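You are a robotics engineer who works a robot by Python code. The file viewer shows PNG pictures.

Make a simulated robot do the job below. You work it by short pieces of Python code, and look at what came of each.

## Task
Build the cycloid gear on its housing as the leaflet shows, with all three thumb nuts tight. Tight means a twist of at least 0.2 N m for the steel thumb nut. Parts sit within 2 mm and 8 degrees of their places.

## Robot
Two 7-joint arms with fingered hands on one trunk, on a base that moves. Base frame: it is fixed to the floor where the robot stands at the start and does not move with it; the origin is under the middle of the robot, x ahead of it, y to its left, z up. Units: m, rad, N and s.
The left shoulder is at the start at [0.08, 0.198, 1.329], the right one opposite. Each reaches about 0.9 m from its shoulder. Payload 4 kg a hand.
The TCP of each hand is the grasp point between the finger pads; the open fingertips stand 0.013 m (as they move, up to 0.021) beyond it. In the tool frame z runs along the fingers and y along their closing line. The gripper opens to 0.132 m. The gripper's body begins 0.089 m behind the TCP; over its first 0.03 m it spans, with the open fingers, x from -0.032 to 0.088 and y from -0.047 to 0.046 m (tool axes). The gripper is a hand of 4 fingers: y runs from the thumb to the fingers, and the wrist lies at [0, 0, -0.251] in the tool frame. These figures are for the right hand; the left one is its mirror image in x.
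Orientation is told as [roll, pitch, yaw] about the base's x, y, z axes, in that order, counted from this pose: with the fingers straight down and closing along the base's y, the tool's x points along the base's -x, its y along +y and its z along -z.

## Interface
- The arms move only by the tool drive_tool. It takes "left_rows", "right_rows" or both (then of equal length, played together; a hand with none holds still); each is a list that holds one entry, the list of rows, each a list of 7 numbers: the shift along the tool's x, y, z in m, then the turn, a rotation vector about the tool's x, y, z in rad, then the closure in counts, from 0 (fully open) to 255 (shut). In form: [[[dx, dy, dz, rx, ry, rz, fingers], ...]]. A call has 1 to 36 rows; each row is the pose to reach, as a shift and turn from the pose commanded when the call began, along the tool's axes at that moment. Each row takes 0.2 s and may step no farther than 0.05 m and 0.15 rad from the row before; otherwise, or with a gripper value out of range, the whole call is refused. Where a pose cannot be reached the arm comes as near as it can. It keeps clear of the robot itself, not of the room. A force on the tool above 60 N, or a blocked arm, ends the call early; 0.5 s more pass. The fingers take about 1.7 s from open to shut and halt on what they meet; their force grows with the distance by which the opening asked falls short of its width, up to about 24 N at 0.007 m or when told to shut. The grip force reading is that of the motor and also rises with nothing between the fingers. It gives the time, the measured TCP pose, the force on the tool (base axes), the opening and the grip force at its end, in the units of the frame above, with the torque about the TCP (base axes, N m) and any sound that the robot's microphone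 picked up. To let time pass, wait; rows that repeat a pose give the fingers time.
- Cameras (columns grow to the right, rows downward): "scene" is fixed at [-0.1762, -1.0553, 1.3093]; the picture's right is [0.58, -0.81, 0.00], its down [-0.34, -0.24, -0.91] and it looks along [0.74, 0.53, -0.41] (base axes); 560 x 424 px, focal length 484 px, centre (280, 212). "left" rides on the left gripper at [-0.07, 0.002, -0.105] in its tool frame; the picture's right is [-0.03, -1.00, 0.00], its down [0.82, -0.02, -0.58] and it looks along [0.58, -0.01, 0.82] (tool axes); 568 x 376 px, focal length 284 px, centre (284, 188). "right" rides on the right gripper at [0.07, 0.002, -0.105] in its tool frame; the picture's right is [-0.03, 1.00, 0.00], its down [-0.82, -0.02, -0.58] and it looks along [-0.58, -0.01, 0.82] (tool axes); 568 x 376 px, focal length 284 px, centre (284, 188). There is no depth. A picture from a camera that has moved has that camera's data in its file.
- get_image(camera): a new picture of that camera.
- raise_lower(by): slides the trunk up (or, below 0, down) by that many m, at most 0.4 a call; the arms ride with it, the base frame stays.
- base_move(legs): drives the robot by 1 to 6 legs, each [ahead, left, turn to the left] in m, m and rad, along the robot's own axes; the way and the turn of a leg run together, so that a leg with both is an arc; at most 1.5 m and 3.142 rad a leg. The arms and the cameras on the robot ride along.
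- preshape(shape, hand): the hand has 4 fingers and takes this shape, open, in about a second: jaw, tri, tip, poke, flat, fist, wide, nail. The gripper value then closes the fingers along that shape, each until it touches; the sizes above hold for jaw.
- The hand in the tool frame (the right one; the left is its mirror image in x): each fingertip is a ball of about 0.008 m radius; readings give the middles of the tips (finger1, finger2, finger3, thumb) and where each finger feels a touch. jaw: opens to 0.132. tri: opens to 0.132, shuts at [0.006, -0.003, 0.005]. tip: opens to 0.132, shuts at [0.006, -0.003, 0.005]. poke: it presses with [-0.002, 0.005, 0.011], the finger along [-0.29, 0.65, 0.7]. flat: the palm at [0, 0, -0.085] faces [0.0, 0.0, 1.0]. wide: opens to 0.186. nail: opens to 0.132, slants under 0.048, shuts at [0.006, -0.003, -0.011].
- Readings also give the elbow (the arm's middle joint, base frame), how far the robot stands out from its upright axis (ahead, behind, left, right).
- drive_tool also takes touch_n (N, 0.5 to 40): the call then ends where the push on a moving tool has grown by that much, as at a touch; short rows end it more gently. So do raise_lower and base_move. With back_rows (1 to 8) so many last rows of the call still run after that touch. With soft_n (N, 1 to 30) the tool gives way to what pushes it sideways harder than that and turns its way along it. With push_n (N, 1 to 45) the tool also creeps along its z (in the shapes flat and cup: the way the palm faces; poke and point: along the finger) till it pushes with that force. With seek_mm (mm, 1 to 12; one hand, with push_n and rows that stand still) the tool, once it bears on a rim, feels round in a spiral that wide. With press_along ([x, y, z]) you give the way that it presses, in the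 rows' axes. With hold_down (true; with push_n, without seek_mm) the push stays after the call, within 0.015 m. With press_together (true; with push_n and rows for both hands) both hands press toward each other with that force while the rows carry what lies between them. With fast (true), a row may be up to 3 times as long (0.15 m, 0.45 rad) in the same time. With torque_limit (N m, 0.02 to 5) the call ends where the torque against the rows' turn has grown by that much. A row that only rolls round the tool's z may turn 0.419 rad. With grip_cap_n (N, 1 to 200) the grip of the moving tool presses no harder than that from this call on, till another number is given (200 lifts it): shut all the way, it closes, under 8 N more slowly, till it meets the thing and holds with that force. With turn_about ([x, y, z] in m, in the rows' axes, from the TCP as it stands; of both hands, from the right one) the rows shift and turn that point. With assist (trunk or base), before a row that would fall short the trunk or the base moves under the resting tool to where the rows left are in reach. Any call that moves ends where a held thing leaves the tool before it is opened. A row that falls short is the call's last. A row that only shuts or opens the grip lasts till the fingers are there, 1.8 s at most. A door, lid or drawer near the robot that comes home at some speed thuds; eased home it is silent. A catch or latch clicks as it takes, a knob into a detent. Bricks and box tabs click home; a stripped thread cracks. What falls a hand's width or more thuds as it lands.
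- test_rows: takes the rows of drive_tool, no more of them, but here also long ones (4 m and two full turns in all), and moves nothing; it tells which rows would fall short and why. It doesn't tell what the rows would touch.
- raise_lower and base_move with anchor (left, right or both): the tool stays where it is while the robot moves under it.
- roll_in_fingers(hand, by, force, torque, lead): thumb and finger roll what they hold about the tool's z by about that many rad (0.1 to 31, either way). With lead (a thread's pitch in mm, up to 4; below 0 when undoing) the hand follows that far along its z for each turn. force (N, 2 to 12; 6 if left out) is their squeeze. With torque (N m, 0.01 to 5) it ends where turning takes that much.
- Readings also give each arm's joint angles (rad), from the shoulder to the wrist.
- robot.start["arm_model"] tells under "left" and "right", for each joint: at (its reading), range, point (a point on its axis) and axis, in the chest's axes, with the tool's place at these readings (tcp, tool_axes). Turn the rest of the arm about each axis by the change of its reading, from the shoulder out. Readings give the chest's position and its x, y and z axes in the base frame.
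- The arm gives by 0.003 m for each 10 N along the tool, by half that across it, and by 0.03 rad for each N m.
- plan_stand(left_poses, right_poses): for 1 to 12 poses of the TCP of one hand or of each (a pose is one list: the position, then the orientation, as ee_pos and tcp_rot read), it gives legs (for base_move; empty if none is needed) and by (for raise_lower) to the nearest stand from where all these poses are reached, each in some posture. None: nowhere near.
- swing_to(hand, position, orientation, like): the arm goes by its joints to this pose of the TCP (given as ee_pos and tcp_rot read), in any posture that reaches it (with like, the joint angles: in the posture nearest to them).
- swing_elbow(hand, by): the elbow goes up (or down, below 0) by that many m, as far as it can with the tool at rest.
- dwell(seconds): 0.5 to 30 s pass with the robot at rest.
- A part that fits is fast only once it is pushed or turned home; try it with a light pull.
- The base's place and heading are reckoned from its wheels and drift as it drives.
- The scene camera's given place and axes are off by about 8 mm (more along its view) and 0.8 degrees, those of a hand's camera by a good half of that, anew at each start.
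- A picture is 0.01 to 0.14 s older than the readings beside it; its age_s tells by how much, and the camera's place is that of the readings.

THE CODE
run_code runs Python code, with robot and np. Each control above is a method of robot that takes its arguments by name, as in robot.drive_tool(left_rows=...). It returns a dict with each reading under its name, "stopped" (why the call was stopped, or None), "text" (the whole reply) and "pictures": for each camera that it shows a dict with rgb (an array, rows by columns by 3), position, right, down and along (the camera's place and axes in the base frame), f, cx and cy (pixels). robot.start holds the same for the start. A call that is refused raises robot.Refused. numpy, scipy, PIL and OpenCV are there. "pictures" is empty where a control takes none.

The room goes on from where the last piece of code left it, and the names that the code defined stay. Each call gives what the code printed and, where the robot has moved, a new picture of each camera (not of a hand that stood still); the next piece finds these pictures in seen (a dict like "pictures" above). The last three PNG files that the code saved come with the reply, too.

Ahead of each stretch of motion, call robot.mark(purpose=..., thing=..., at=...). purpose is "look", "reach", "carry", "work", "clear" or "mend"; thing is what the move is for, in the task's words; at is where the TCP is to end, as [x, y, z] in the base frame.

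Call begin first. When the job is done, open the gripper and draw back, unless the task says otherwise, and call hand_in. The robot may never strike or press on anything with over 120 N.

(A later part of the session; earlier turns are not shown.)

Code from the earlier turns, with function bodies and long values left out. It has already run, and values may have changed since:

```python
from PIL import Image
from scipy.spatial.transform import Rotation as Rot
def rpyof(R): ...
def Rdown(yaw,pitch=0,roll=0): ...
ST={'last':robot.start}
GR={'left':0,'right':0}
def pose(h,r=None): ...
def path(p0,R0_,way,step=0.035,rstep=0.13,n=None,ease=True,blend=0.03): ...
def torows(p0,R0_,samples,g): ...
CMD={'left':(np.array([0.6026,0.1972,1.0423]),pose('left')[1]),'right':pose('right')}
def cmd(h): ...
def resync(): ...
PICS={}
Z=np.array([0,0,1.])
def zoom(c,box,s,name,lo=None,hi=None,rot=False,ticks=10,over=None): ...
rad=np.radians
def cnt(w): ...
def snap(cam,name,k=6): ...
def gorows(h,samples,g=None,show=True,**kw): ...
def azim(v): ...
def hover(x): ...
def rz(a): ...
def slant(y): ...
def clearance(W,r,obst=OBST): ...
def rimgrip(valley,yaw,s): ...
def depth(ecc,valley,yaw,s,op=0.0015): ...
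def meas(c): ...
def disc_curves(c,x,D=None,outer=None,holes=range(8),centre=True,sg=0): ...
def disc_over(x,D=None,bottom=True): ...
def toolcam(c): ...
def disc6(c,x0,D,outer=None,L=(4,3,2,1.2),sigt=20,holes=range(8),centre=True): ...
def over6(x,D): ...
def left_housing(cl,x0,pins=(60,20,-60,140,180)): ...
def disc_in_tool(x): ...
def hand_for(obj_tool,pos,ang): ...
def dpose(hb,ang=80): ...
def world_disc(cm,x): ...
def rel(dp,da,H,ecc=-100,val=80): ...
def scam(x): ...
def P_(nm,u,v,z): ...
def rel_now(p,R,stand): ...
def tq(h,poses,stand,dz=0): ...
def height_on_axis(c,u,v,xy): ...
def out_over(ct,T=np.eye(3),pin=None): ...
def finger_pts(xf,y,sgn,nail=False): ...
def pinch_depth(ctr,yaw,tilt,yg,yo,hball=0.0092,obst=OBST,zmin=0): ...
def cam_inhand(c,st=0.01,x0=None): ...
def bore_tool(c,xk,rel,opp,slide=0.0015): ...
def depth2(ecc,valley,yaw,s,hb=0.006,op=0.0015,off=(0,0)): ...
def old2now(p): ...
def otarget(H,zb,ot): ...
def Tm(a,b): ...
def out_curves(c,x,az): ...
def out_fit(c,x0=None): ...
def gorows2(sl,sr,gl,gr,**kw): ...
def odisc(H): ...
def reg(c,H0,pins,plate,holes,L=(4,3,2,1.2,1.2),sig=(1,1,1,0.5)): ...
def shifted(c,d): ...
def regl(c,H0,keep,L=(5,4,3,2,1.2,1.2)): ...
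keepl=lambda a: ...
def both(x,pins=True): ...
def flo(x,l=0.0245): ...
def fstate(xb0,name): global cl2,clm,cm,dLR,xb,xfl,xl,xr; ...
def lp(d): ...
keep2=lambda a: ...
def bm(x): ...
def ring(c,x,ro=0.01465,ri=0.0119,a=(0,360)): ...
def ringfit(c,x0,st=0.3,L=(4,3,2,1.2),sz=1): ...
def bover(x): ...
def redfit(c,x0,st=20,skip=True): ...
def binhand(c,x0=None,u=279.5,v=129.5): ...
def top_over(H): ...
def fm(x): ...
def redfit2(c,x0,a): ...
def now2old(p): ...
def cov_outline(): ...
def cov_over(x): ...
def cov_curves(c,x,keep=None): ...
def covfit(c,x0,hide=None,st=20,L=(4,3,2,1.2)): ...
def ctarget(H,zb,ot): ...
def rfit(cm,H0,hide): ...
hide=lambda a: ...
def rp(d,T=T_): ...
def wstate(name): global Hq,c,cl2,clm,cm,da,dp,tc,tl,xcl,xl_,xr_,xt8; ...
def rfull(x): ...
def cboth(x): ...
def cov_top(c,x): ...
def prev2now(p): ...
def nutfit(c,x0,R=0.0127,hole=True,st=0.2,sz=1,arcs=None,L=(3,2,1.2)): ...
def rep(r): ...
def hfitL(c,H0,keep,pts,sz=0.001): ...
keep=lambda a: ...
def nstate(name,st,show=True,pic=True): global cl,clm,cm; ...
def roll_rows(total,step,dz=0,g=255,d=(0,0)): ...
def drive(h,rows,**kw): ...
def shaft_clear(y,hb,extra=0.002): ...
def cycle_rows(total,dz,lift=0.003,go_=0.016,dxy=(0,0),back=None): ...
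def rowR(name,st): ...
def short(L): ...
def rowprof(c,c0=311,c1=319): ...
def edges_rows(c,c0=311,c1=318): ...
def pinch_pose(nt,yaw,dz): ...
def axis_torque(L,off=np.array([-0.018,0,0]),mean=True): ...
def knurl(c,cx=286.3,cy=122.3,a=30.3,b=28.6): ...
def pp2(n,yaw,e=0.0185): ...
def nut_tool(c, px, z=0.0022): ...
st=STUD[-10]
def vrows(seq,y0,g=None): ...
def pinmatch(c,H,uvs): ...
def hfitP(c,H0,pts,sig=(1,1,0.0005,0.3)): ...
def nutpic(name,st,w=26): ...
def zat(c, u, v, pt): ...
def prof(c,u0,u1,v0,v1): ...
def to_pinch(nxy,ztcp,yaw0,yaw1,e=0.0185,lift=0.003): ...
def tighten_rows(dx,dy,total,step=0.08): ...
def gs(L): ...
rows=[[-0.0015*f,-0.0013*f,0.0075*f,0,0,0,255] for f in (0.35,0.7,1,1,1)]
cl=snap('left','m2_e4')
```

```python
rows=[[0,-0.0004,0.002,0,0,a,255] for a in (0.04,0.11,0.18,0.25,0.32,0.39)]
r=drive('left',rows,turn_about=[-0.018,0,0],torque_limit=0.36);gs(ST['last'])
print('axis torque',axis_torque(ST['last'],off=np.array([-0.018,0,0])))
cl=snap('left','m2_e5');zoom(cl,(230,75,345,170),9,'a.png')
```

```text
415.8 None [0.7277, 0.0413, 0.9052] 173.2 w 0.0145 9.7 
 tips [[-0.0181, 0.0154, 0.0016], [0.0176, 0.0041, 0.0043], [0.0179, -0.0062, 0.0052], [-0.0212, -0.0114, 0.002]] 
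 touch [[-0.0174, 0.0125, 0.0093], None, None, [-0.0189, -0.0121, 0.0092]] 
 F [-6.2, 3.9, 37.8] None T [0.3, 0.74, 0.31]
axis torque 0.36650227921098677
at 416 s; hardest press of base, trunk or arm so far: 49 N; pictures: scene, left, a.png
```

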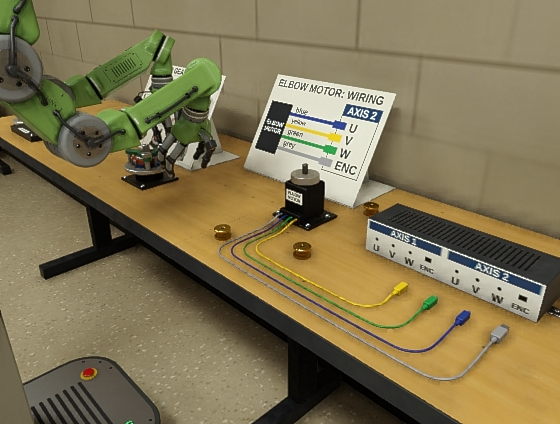

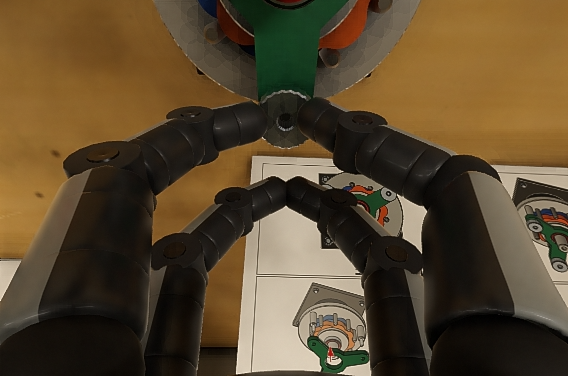

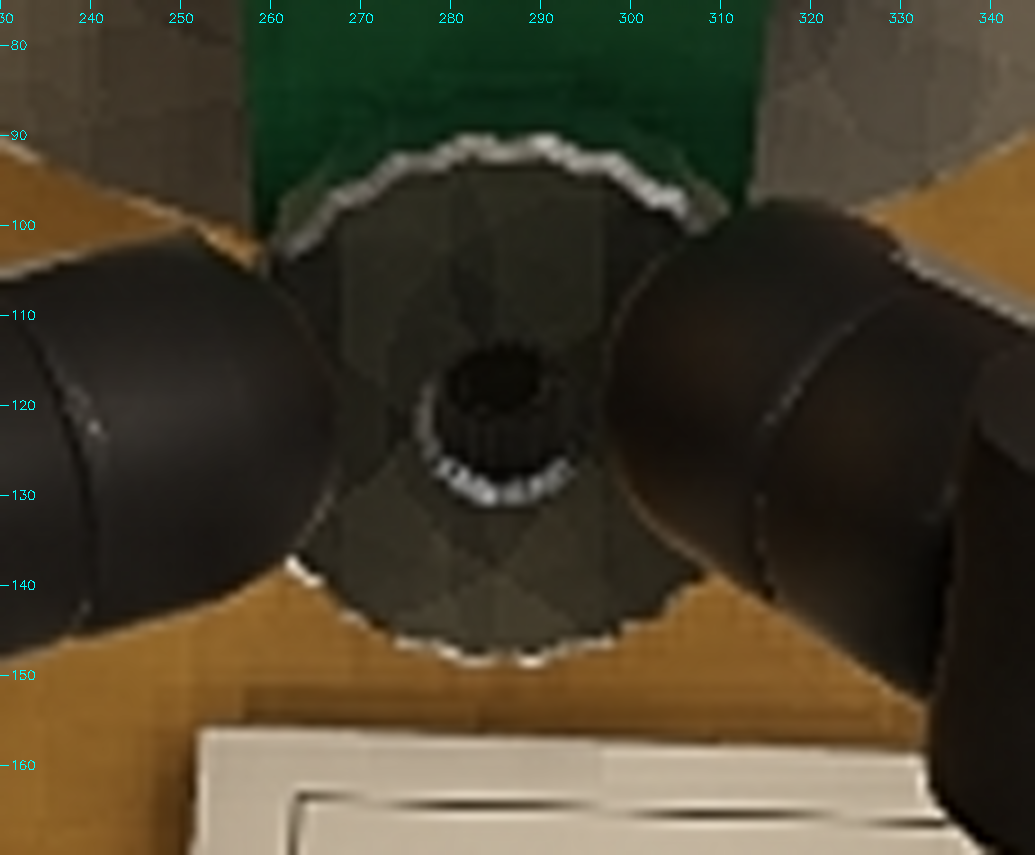

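```python
def compose(p,R,row,pv=np.zeros(3)):
    e=np.array(row);Rn_=R@Rot.from_rotvec(e[3:6]).as_matrix();return p+R@(pv+e[:3])-Rn_@pv,Rn_
p,R=np.array([0.7272,0.048,0.9068]),Rdown(rad(195))
p,R=compose(p,R,[0,0,0.007,0,0,0]);p,R=compose(p,R,[-0.0015,-0.0013,0.0075,0,0,0]);p,R=compose(p,R,[0,-0.0004,0.002,0,0,0.39],np.array([-0.018,0,0]))
CMD['left']=(p,R);print(p,np.degrees(rpyof(R)))
N1=np.array([0.6216,0.0055])
t1,R1_=pp2([N1[0],N1[1],0.9125],135,0.018)
robot.mark(purpose='reach',thing='thumb nut 1',at=[float(v) for v in t1])
sm=[(p+Z*0.008,R),(p+Z*0.017,R),(p+Z*0.028,R)]
way=[(np.array([p[0]-0.012,p[1]-0.006,0.935]),Rdown(rad(168))),(np.array([t1[0]+0.012,t1[1]+0.006,0.935]),Rdown(rad(139))),(t1+Z*0.008,R1_),(t1,R1_)]
sm+=path(sm[-1][0],R,way,0.025,0.12)
g=[255,cnt(0.017),cnt(0.017),cnt(0.017)]+[cnt(0.008)]*(len(sm)-4)
print(len(sm),np.round([s[0] for s in sm],3))
print(robot.test_rows(left_rows=[torows(p,R,sm,g)])['text'].split('\n')[0])
```

```text
[0.7258 0.0423 0.8903] [  0.       0.     172.6546]
11 [[ 0.726  0.042  0.898]
 [ 0.726  0.042  0.907]
 [ 0.726  0.042  0.918]
 [ 0.719  0.039  0.927]
 [ 0.705  0.032  0.934]
 [ 0.691  0.024  0.935]
 [ 0.677  0.016  0.935]
 [ 0.663  0.008  0.935]
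 [ 0.649  0.001  0.932]
 [ 0.637 -0.006  0.921]
 [ 0.634 -0.007  0.912]]
every row is in reach
at 416 s; hardest press of base, trunk or arm so far: 49 N; pictures: scene
```

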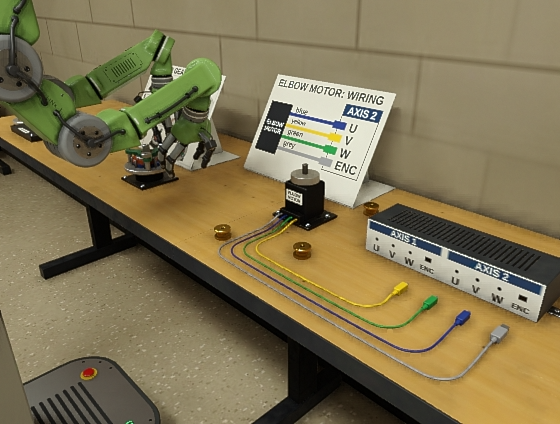

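```python
r=gorows('left',sm,g,show=False);gs(ST['last']);print(cmd('left')[0])
cl=snap('left','m1_e0');zoom(cl,(230,70,345,165),9,'a.png')
cr=meas(snap('right','m1_er0',k=12));zoom(cr,(205,228,345,295),8,'b.png',lo=0,hi=200)
```

```text
418.3 None [0.6348, -0.0065, 0.9132] 134.9 w 0.0085 0.1 
 tips [[-0.018, 0.0111, 0.0049], [0.0179, 0.012, 0.0046], [0.0179, -0.0113, 0.0048], [-0.0178, -0.0116, 0.0051]] 
 touch None 
 F [0.0, 0.4, 0.1] None T [0.0, -0.06, 0.0]
[ 0.6343 -0.0072  0.9125]
at 418 s; hardest press of base, trunk or arm so far: 49 N; pictures: scene, right, left, a.png, b.png
```

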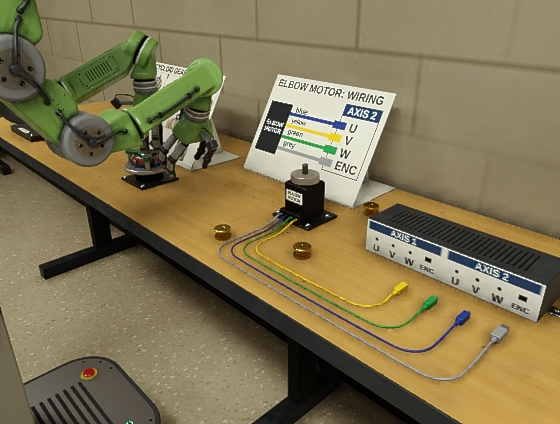

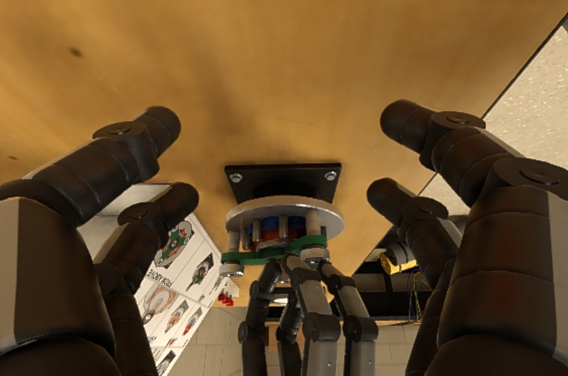

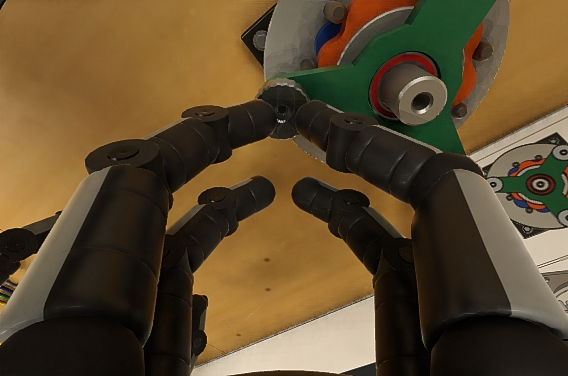

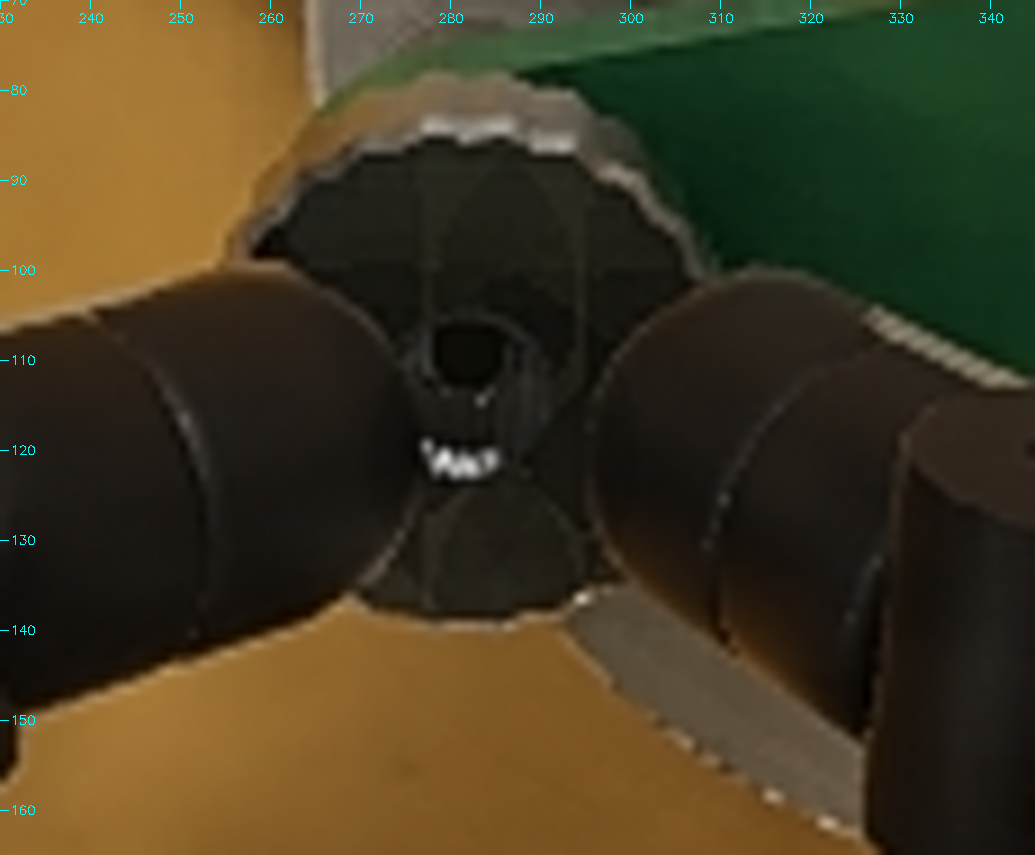

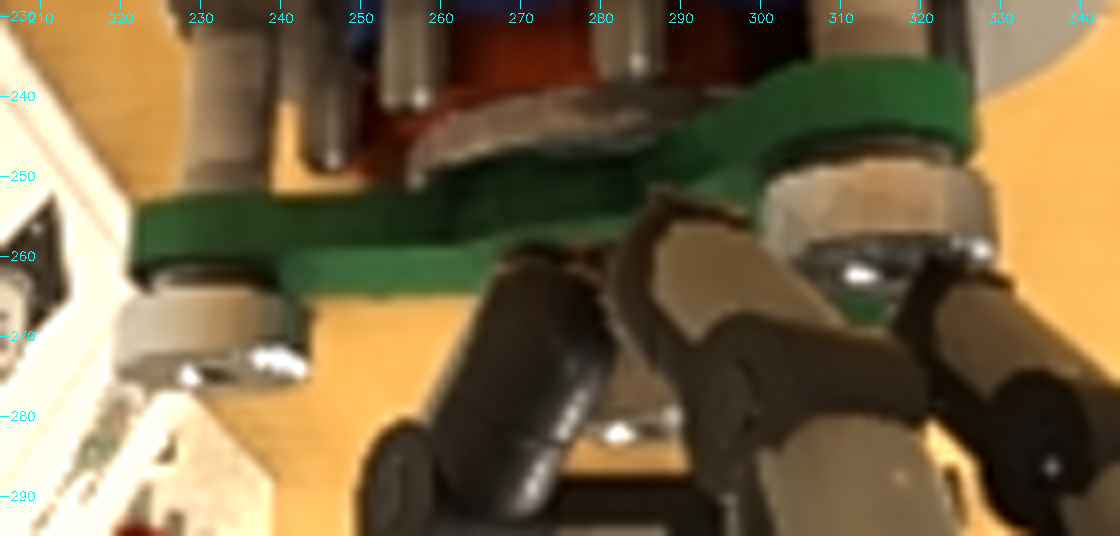

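```python
robot.mark(purpose='work',thing='thumb nut 1 (tighten)',at=[0.634,-0.009,0.908])
pc,Rc_=cmd('left');g8=GR['left']
rows=[[0.0015,0.0014,z,0,0,0,g8] for z in (0.0015,0.004,0.007,0.010,0.0125,0.0125,0.0125)]
r=drive('left',rows);gs(ST['last']);CMD['left']=compose(pc,Rc_,rows[-1][:6])
def toolF():
    L=ST['last'];F=np.array(L.get('left_mean force') or L['left_force']);R=pose('left')[1];return np.round(R.T@F,1),np.round(R.T@np.array(L['left_ft_torque']),2)
print(toolF())
cl=snap('left','m1_e1');zoom(cl,(230,70,345,165),9,'a.png')
```

```text
420.2 None [0.6349, -0.0096, 0.9099] 135.0 w 0.0084 0.1 
 tips [[-0.0179, 0.0098, 0.0038], [0.0179, 0.012, 0.0046], [0.0179, -0.0113, 0.0048], [-0.0192, -0.0116, 0.0048]] 
 touch [[-0.0171, 0.0081, 0.013], None, None, [-0.0176, -0.0115, 0.0134]] 
 F [-4.3, 5.0, 28.4] [-3.79, 4.17, 26.73] T [0.36, 0.42, -0.01]
(array([ -5.9,  -0.3, -26.7]), array([-0.04, -0.55,  0.01]))
at 420 s; hardest press of base, trunk or arm so far: 49 N; pictures: scene, a.png
```

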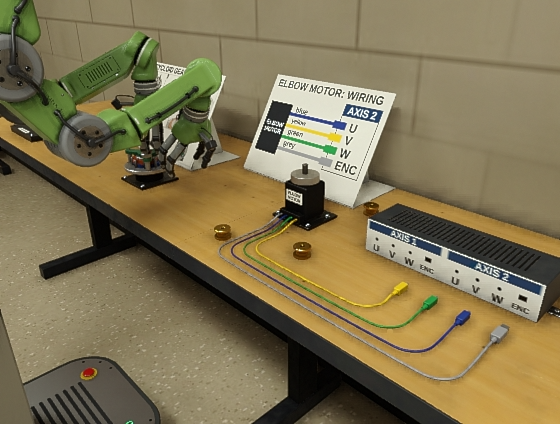

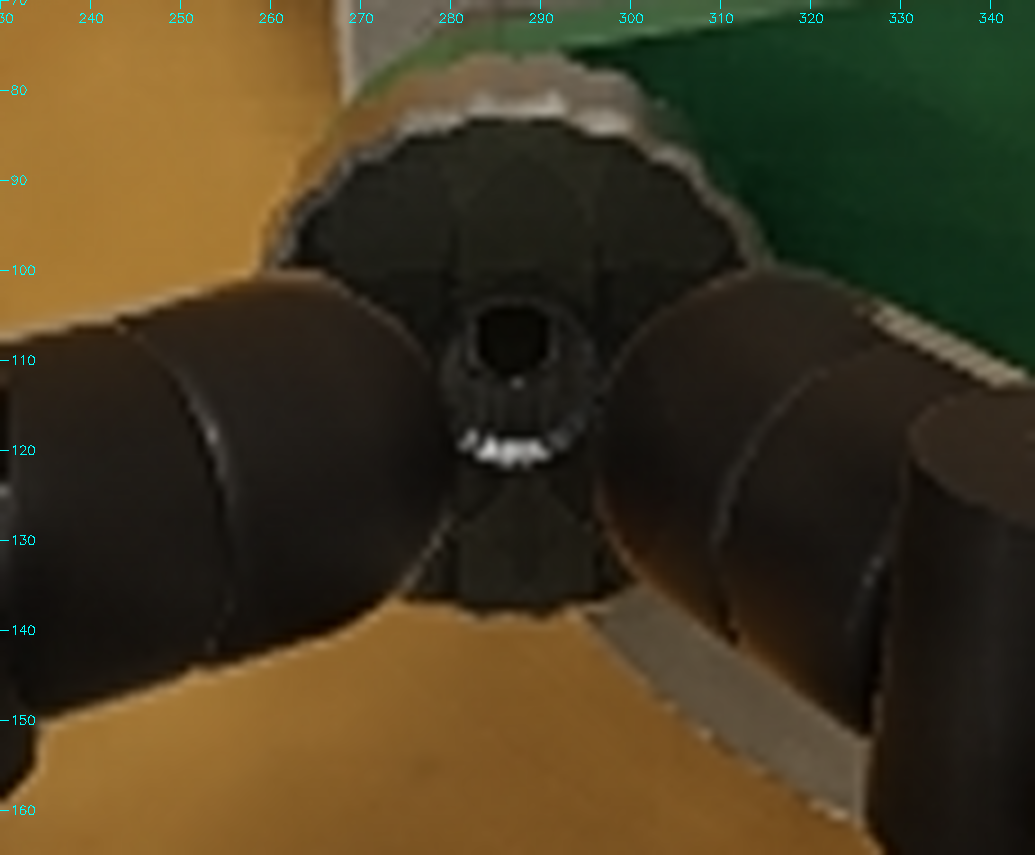

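```python
pc,Rc_=cmd('left');pv=np.array([-0.018,-0.001,0])
rows=[[-0.001,0,0.0028,0,0,0,g8]]+[[-0.002,0,0.0048,0,0,a,g8] for a in (0.02,0.09,0.16,0.23,0.30,0.37)]
r=drive('left',rows,turn_about=[float(v) for v in pv],torque_limit=0.36);gs(ST['last'])
if r['stopped']: resync()
else: CMD['left']=compose(pc,Rc_,rows[-1][:6],pv)
print('axis torque',axis_torque(ST['last'],off=pv),toolF())
cl=snap('left','m1_e2');zoom(cl,(230,70,345,165),9,'a.png')
```

```text
422.5 None [0.6298, -0.0143, 0.9099] 113.7 w 0.0085 0.0 
 tips [[-0.0181, 0.0097, 0.0033], [0.0179, 0.012, 0.0046], [0.0179, -0.0113, 0.0048], [-0.0176, -0.0117, 0.0061]] 
 touch [[-0.017, 0.0065, 0.0127], None, None, [-0.0182, -0.011, 0.0125]] 
 F [0.1, -2.9, 34.2] None T [0.47, 0.44, 0.12]
axis torque 0.10333448746319665 (array([  2.6,   1.1, -34.2]), array([-0.21, -0.61, -0.12]))
at 422 s; hardest press of base, trunk or arm so far: 49 N; pictures: scene, left, a.png
```

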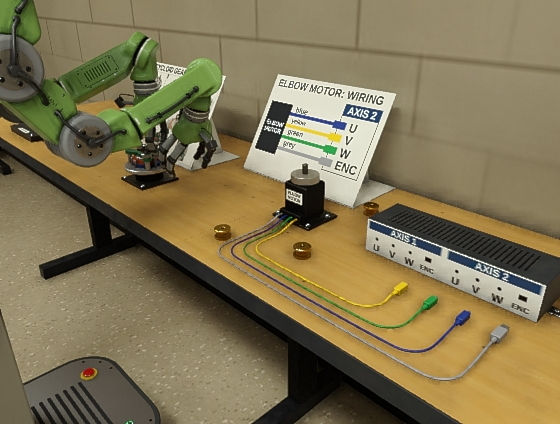

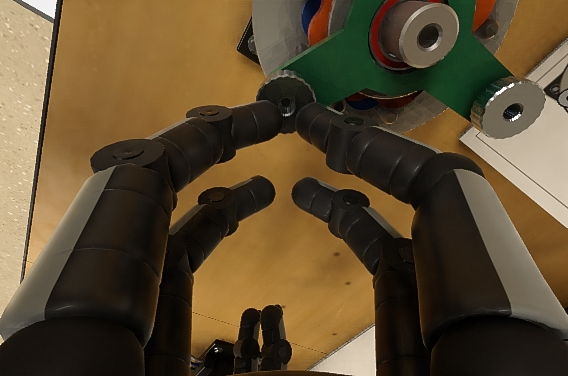

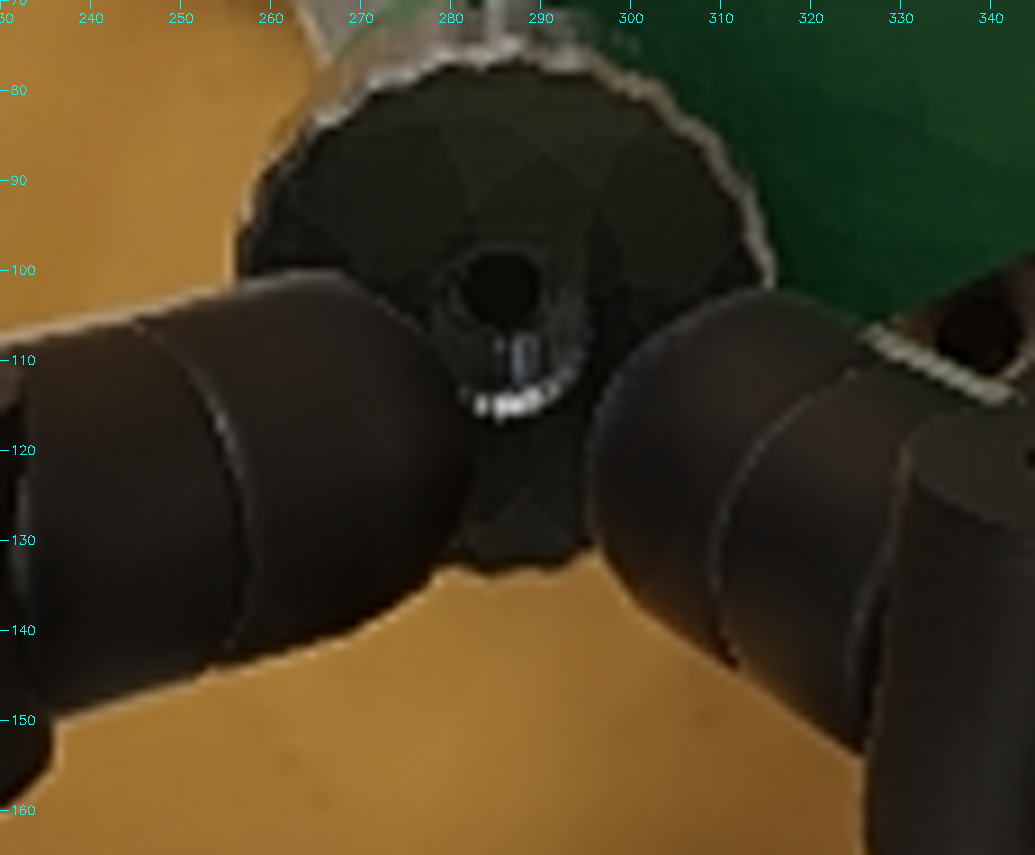

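```python
pc,Rc_=cmd('left');print(pc)
g18=cnt(0.0178);dzl=0.9115-pc[2]
rows=[[0,0,-0.008,0,0,0,g8],[0.001,-0.0003,-dzl,0,0,0,g8],[0.002,-0.0006,-dzl,0,0,0,g18],[0.002,-0.0006,-dzl,0,0,0,g18]]
r=drive('left',rows);gs(ST['last']);print(cmd('left')[0])
cl=snap('left','m1_e3');zoom(cl,(230,70,345,165),9,'a.png')
```

```text
[ 0.6273 -0.0113  0.8952]
423.8 None [0.6313, -0.0135, 0.9118] 113.6 w 0.0189 0.0 
 tips [[-0.0178, 0.0184, 0.0065], [0.0179, 0.0173, 0.0048], [0.0183, -0.0171, 0.0054], [-0.0181, -0.0172, 0.0046]] 
 touch None 
 F [0.7, -0.7, 0.1] None T [-0.01, 0.0, -0.01]
[ 0.6287 -0.0129  0.9115]
at 424 s; hardest press of base, trunk or arm so far: 49 N; pictures: scene, left, a.png
```

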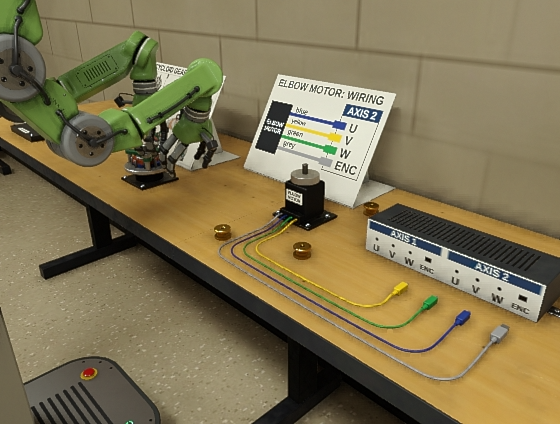

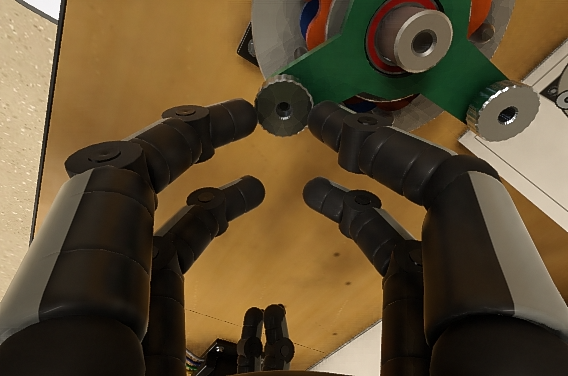

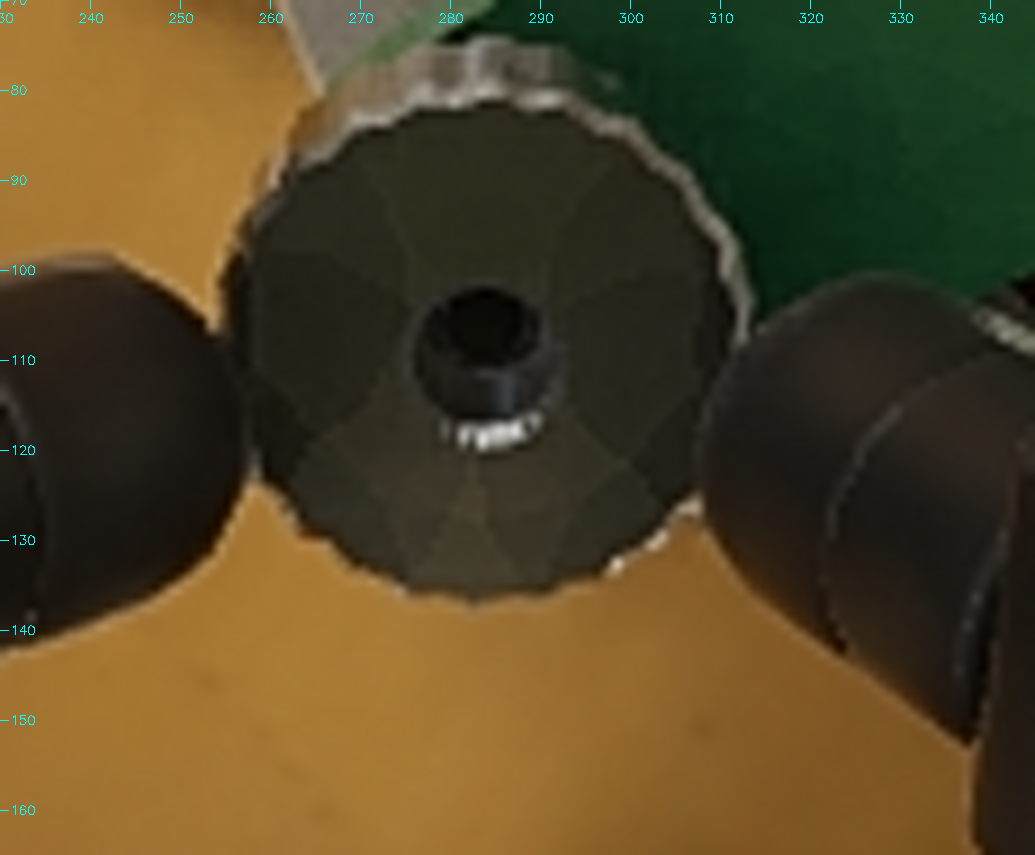

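```python
def edge_press(dx,dy,zc,g0,depth=0.0115):
    rows=[[dx,dy,zc*0.6,0,0,0,g0],[dx-0.0003,dy,zc+0.0013,0,0,0,g0],[dx-0.0003,dy,zc+0.0013,0,0,0,g0]]
    for f in (0.36,0.66,0.9,1,1,1): rows.append([dx-0.23*depth*f,dy,zc+depth*f,0,0,0,255])
    return [[float(v) for v in q] for q in rows]
resync();pc,Rc_=cmd('left')
rows=edge_press(-0.0002,0.0,0.0047,g18)
r=drive('left',rows,grip_cap_n=200);gs(ST['last']);CMD['left']=compose(pc,Rc_,rows[-1][:6]);print(toolF())
cl=snap('left','m1_e4');zoom(cl,(230,70,345,165),9,'a.png')
```

```text
425.8 None [0.6305, -0.0112, 0.8978] 113.6 w 0.0153 24.3 
 tips [[-0.0175, 0.0186, 0.0051], [0.0179, 0.0036, 0.0038], [0.0185, -0.0048, 0.003], [-0.0181, -0.018, 0.0032]] 
 touch [[-0.0192, 0.0131, 0.0047], None, None, [-0.0177, -0.014, 0.0056]] 
 F [1.1, -0.8, 8.0] [0.45, -0.61, 7.94] T [0.19, -0.05, 0.02]
(array([ 0.7, -0.2, -7.9]), array([ 0.12, -0.15, -0.02]))
at 426 s; hardest press of base, trunk or arm so far: 49 N; pictures: scene, left, a.png
```

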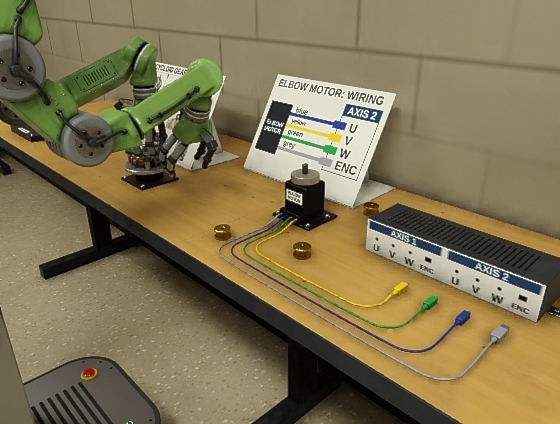

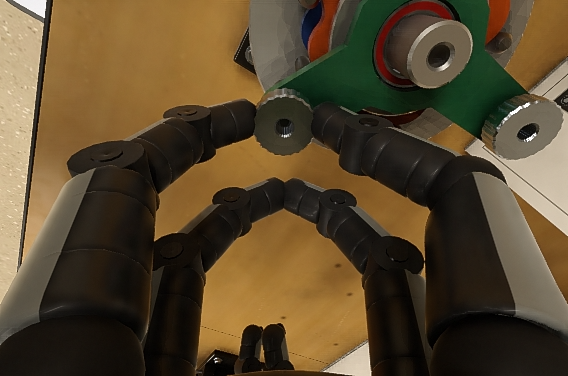

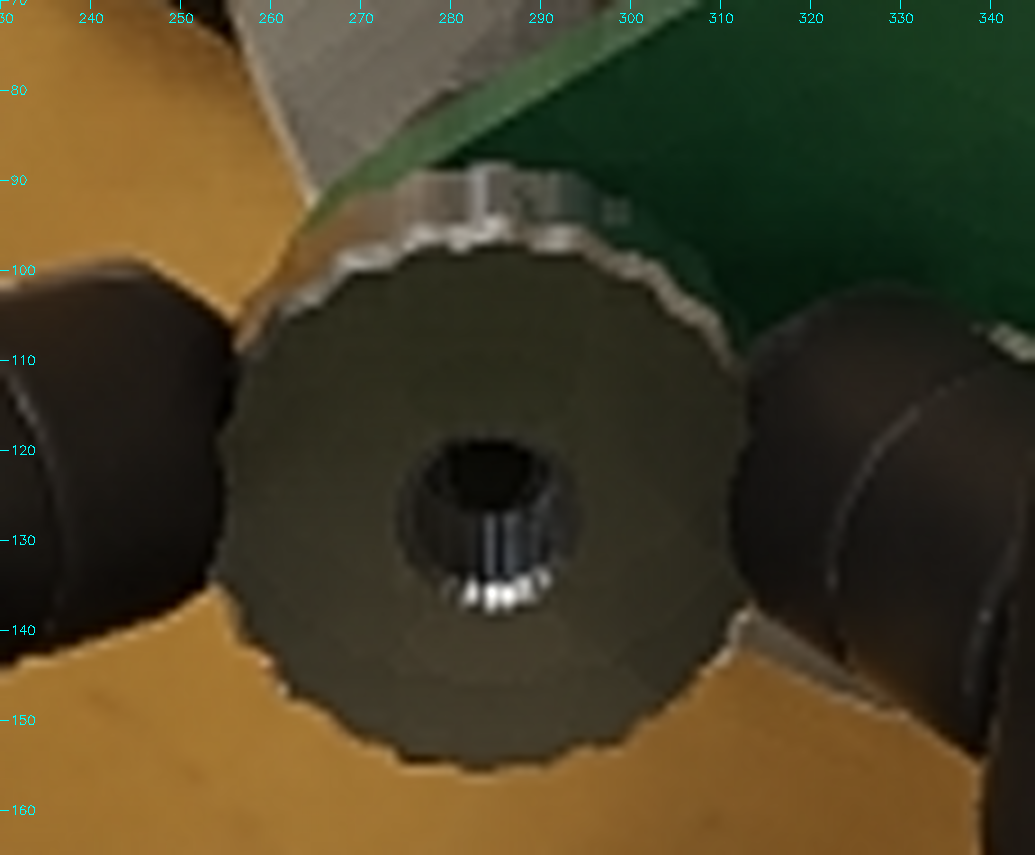

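```python
pc,Rc_=cmd('left');dz=0.9063-pc[2];print(pc,dz)
rows=[[0.0004,0,-0.002,0,0,0,255],[0.0008,0,-0.005,0,0,0,255],[0.0012,0,-0.008,0,0,0,255]]+[[0.0012,0,-dz,0,0,0,255]]*4
r=drive('left',rows,grip_cap_n=4);gs(ST['last']);CMD['left']=compose(pc,Rc_,rows[-1][:6]);print(toolF())
cl=snap('left','m1_e5');zoom(cl,(230,70,345,165),9,'a.png');zoom(PICS['m2_e2'],(230,70,345,165),9,'b.png')
```

```text
[ 0.6301 -0.0109  0.8956] 0.010691189614190244
427.7 None [0.628, -0.0128, 0.9072] 113.6 w 0.0127 4.1 
 tips [[-0.0177, 0.0152, 0.0046], [0.0177, 0.0056, 0.0056], [0.0178, -0.0074, 0.0048], [-0.018, -0.0169, 0.0049]] 
 touch [[-0.0186, 0.0109, 0.0089], None, None, [-0.0176, -0.0137, 0.0084]] 
 F [-0.2, 0.2, 1.1] [-0.47, 0.4, 1.78] T [0.02, 0.04, 0.01]
(array([-0.6,  0.3, -1.8]), array([-0.03, -0.03, -0.01]))
at 428 s; hardest press of base, trunk or arm so far: 49 N; pictures: scene, left, a.png, b.png
```

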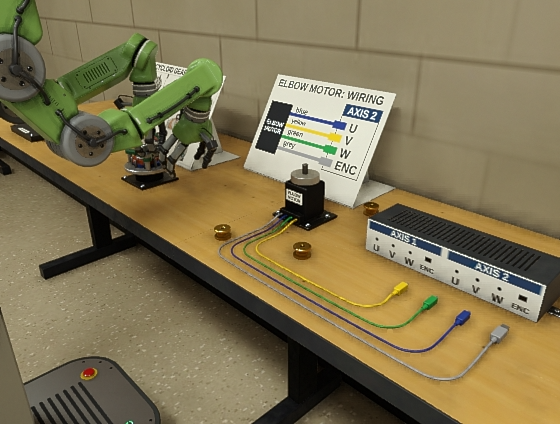

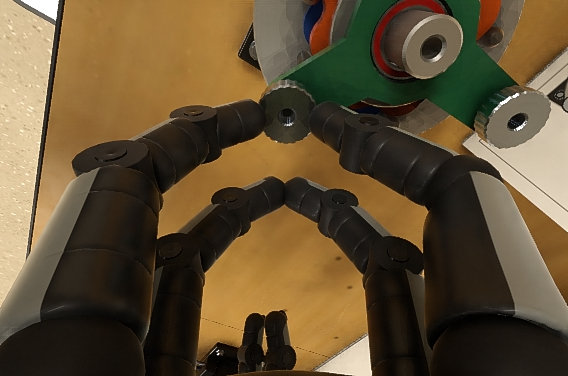

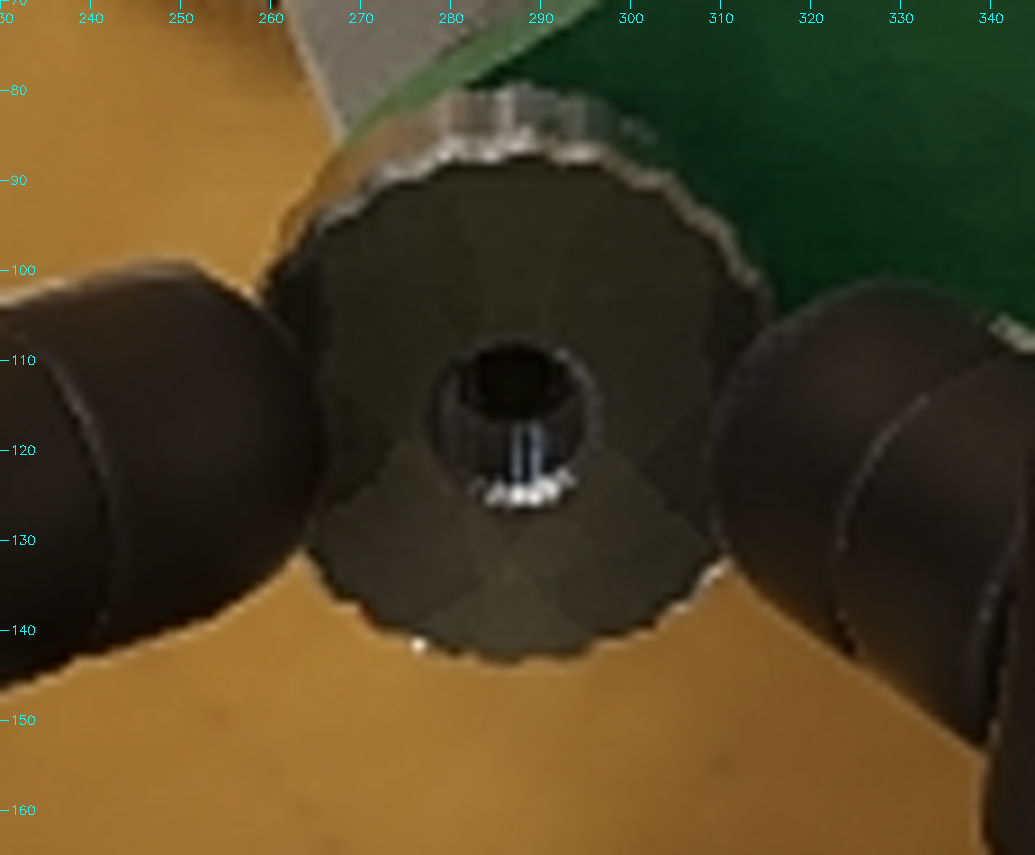

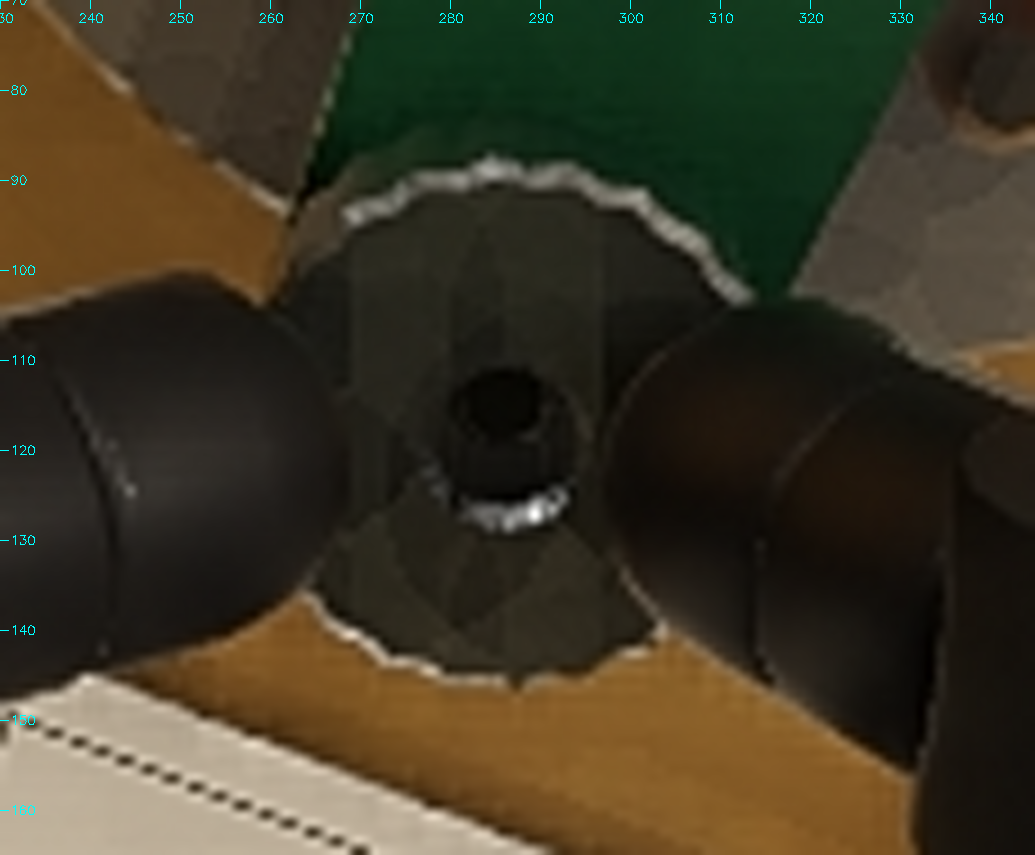

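```python
pc,Rc_=cmd('left')
rows=[[-0.0026*f,0,0.0105*f,0,0,0,255] for f in (0.1,0.25,0.45,0.7,0.9,1,1,1)]
r=drive('left',rows,grip_cap_n=200);gs(ST['last']);CMD['left']=compose(pc,Rc_,rows[-1][:6]);print(toolF())
cl=snap('left','m1_e6');zoom(cl,(230,70,345,165),9,'a.png')
```

```text
429.4 None [0.6287, -0.013, 0.9046] 113.8 w 0.0152 5.1 
 tips [[-0.0188, 0.0171, 0.0043], [0.0189, 0.0053, 0.0053], [0.0178, -0.0074, 0.0048], [-0.0182, -0.0168, 0.0044]] 
 touch [[-0.0193, 0.0128, 0.0072], None, None, [-0.018, -0.0135, 0.007]] 
 F [0.3, -1.8, 18.6] [-0.62, -1.68, 18.88] T [0.26, 0.16, 0.05]
(array([  1.2,   1.2, -18.9]), array([-0.04, -0.3 , -0.05]))
at 429 s; hardest press of base, trunk or arm so far: 49 N; pictures: scene, a.png
```

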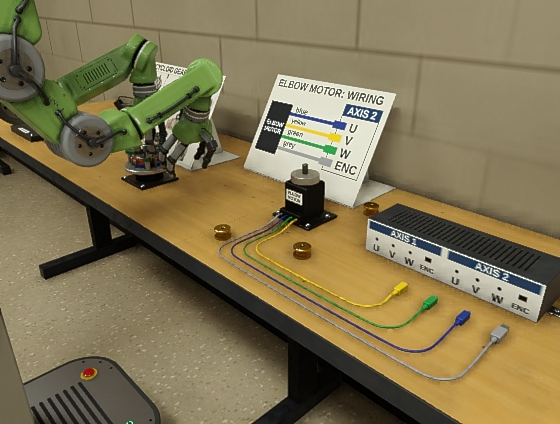

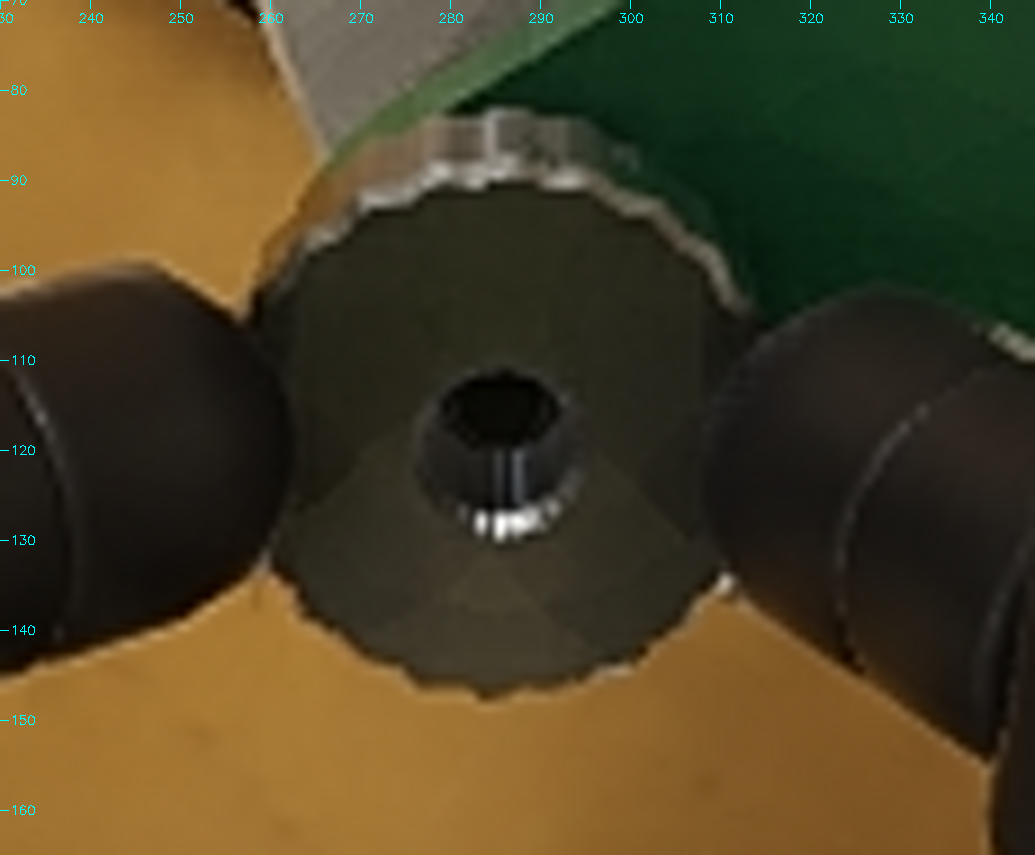

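```python
pc,Rc_=cmd('left')
r=drive('left',[[0,0,0,0,0,0,255]]*3,grip_cap_n=23);gs(ST['last']);CMD['left']=(pc,Rc_);print(toolF())
cl=snap('left','m1_e7');zoom(cl,(230,70,345,165),9,'a.png')
```

```text
430.1 None [0.6287, -0.013, 0.9046] 113.8 w 0.0152 4.8 
 tips [[-0.0188, 0.0171, 0.0043], [0.0189, 0.0053, 0.0053], [0.0178, -0.0074, 0.0048], [-0.0182, -0.0168, 0.0044]] 
 touch [[-0.0191, 0.0116, 0.0072], None, None, [-0.0183, -0.012, 0.0073]] 
 F [-0.4, -1.8, 18.1] [-0.61, -1.68, 18.46] T [0.28, 0.16, 0.02]
(array([  1.2,   1.2, -18.5]), array([-0.03, -0.32, -0.02]))
at 430 s; hardest press of base, trunk or arm so far: 49 N; pictures: scene, a.png
```

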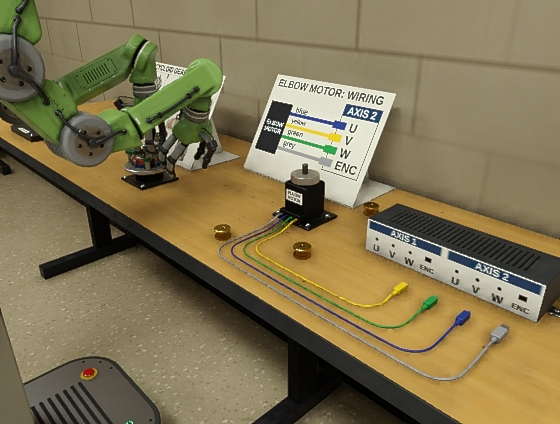

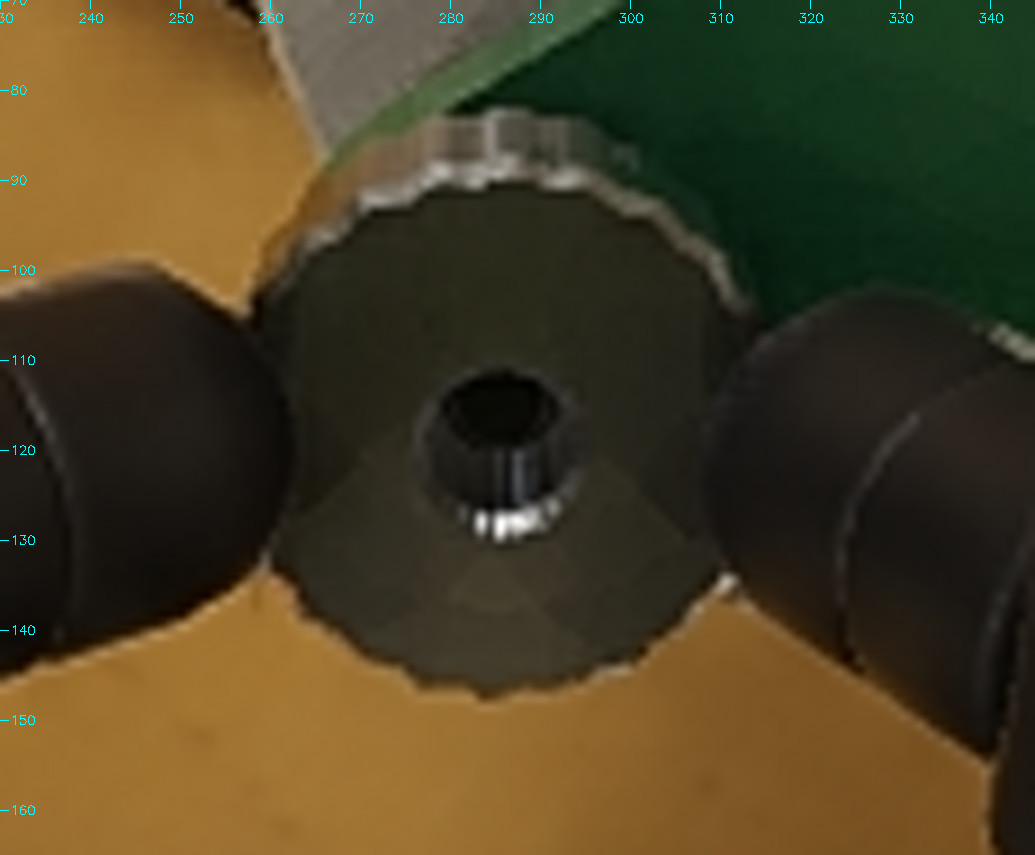

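```python
pc,Rc_=cmd('left');dz=0.9081-pc[2];print(pc,dz)
rows=[[0.0024*f,0,-dz*f,0,0,0,255] for f in (0.3,0.65,0.9,1,1,1,1)]
r=drive('left',rows,grip_cap_n=10);gs(ST['last']);CMD['left']=compose(pc,Rc_,rows[-1][:6]);print(toolF())
cl=snap('left','m1_e8');zoom(cl,(230,70,345,165),9,'a.png')
```

```text
[ 0.6295 -0.0096  0.8958] 0.012295803256507143
432.0 None [0.6276, -0.0125, 0.9102] 113.7 w 0.0102 9.6 
 tips [[-0.0181, 0.0137, 0.0035], [0.0189, 0.0053, 0.0053], [0.0177, -0.0059, 0.0042], [-0.0184, -0.0121, 0.0034]] 
 touch [[-0.0197, 0.0123, 0.0116], None, None, [-0.0175, -0.013, 0.0117]] 
 F [-2.0, -1.6, 3.0] [-1.93, -1.54, 3.67] T [0.08, -0.01, 0.09]
(array([ 0.6,  2.4, -3.7]), array([ 0.04, -0.07, -0.09]))
at 432 s; hardest press of base, trunk or arm so far: 49 N; pictures: scene, left, a.png
```

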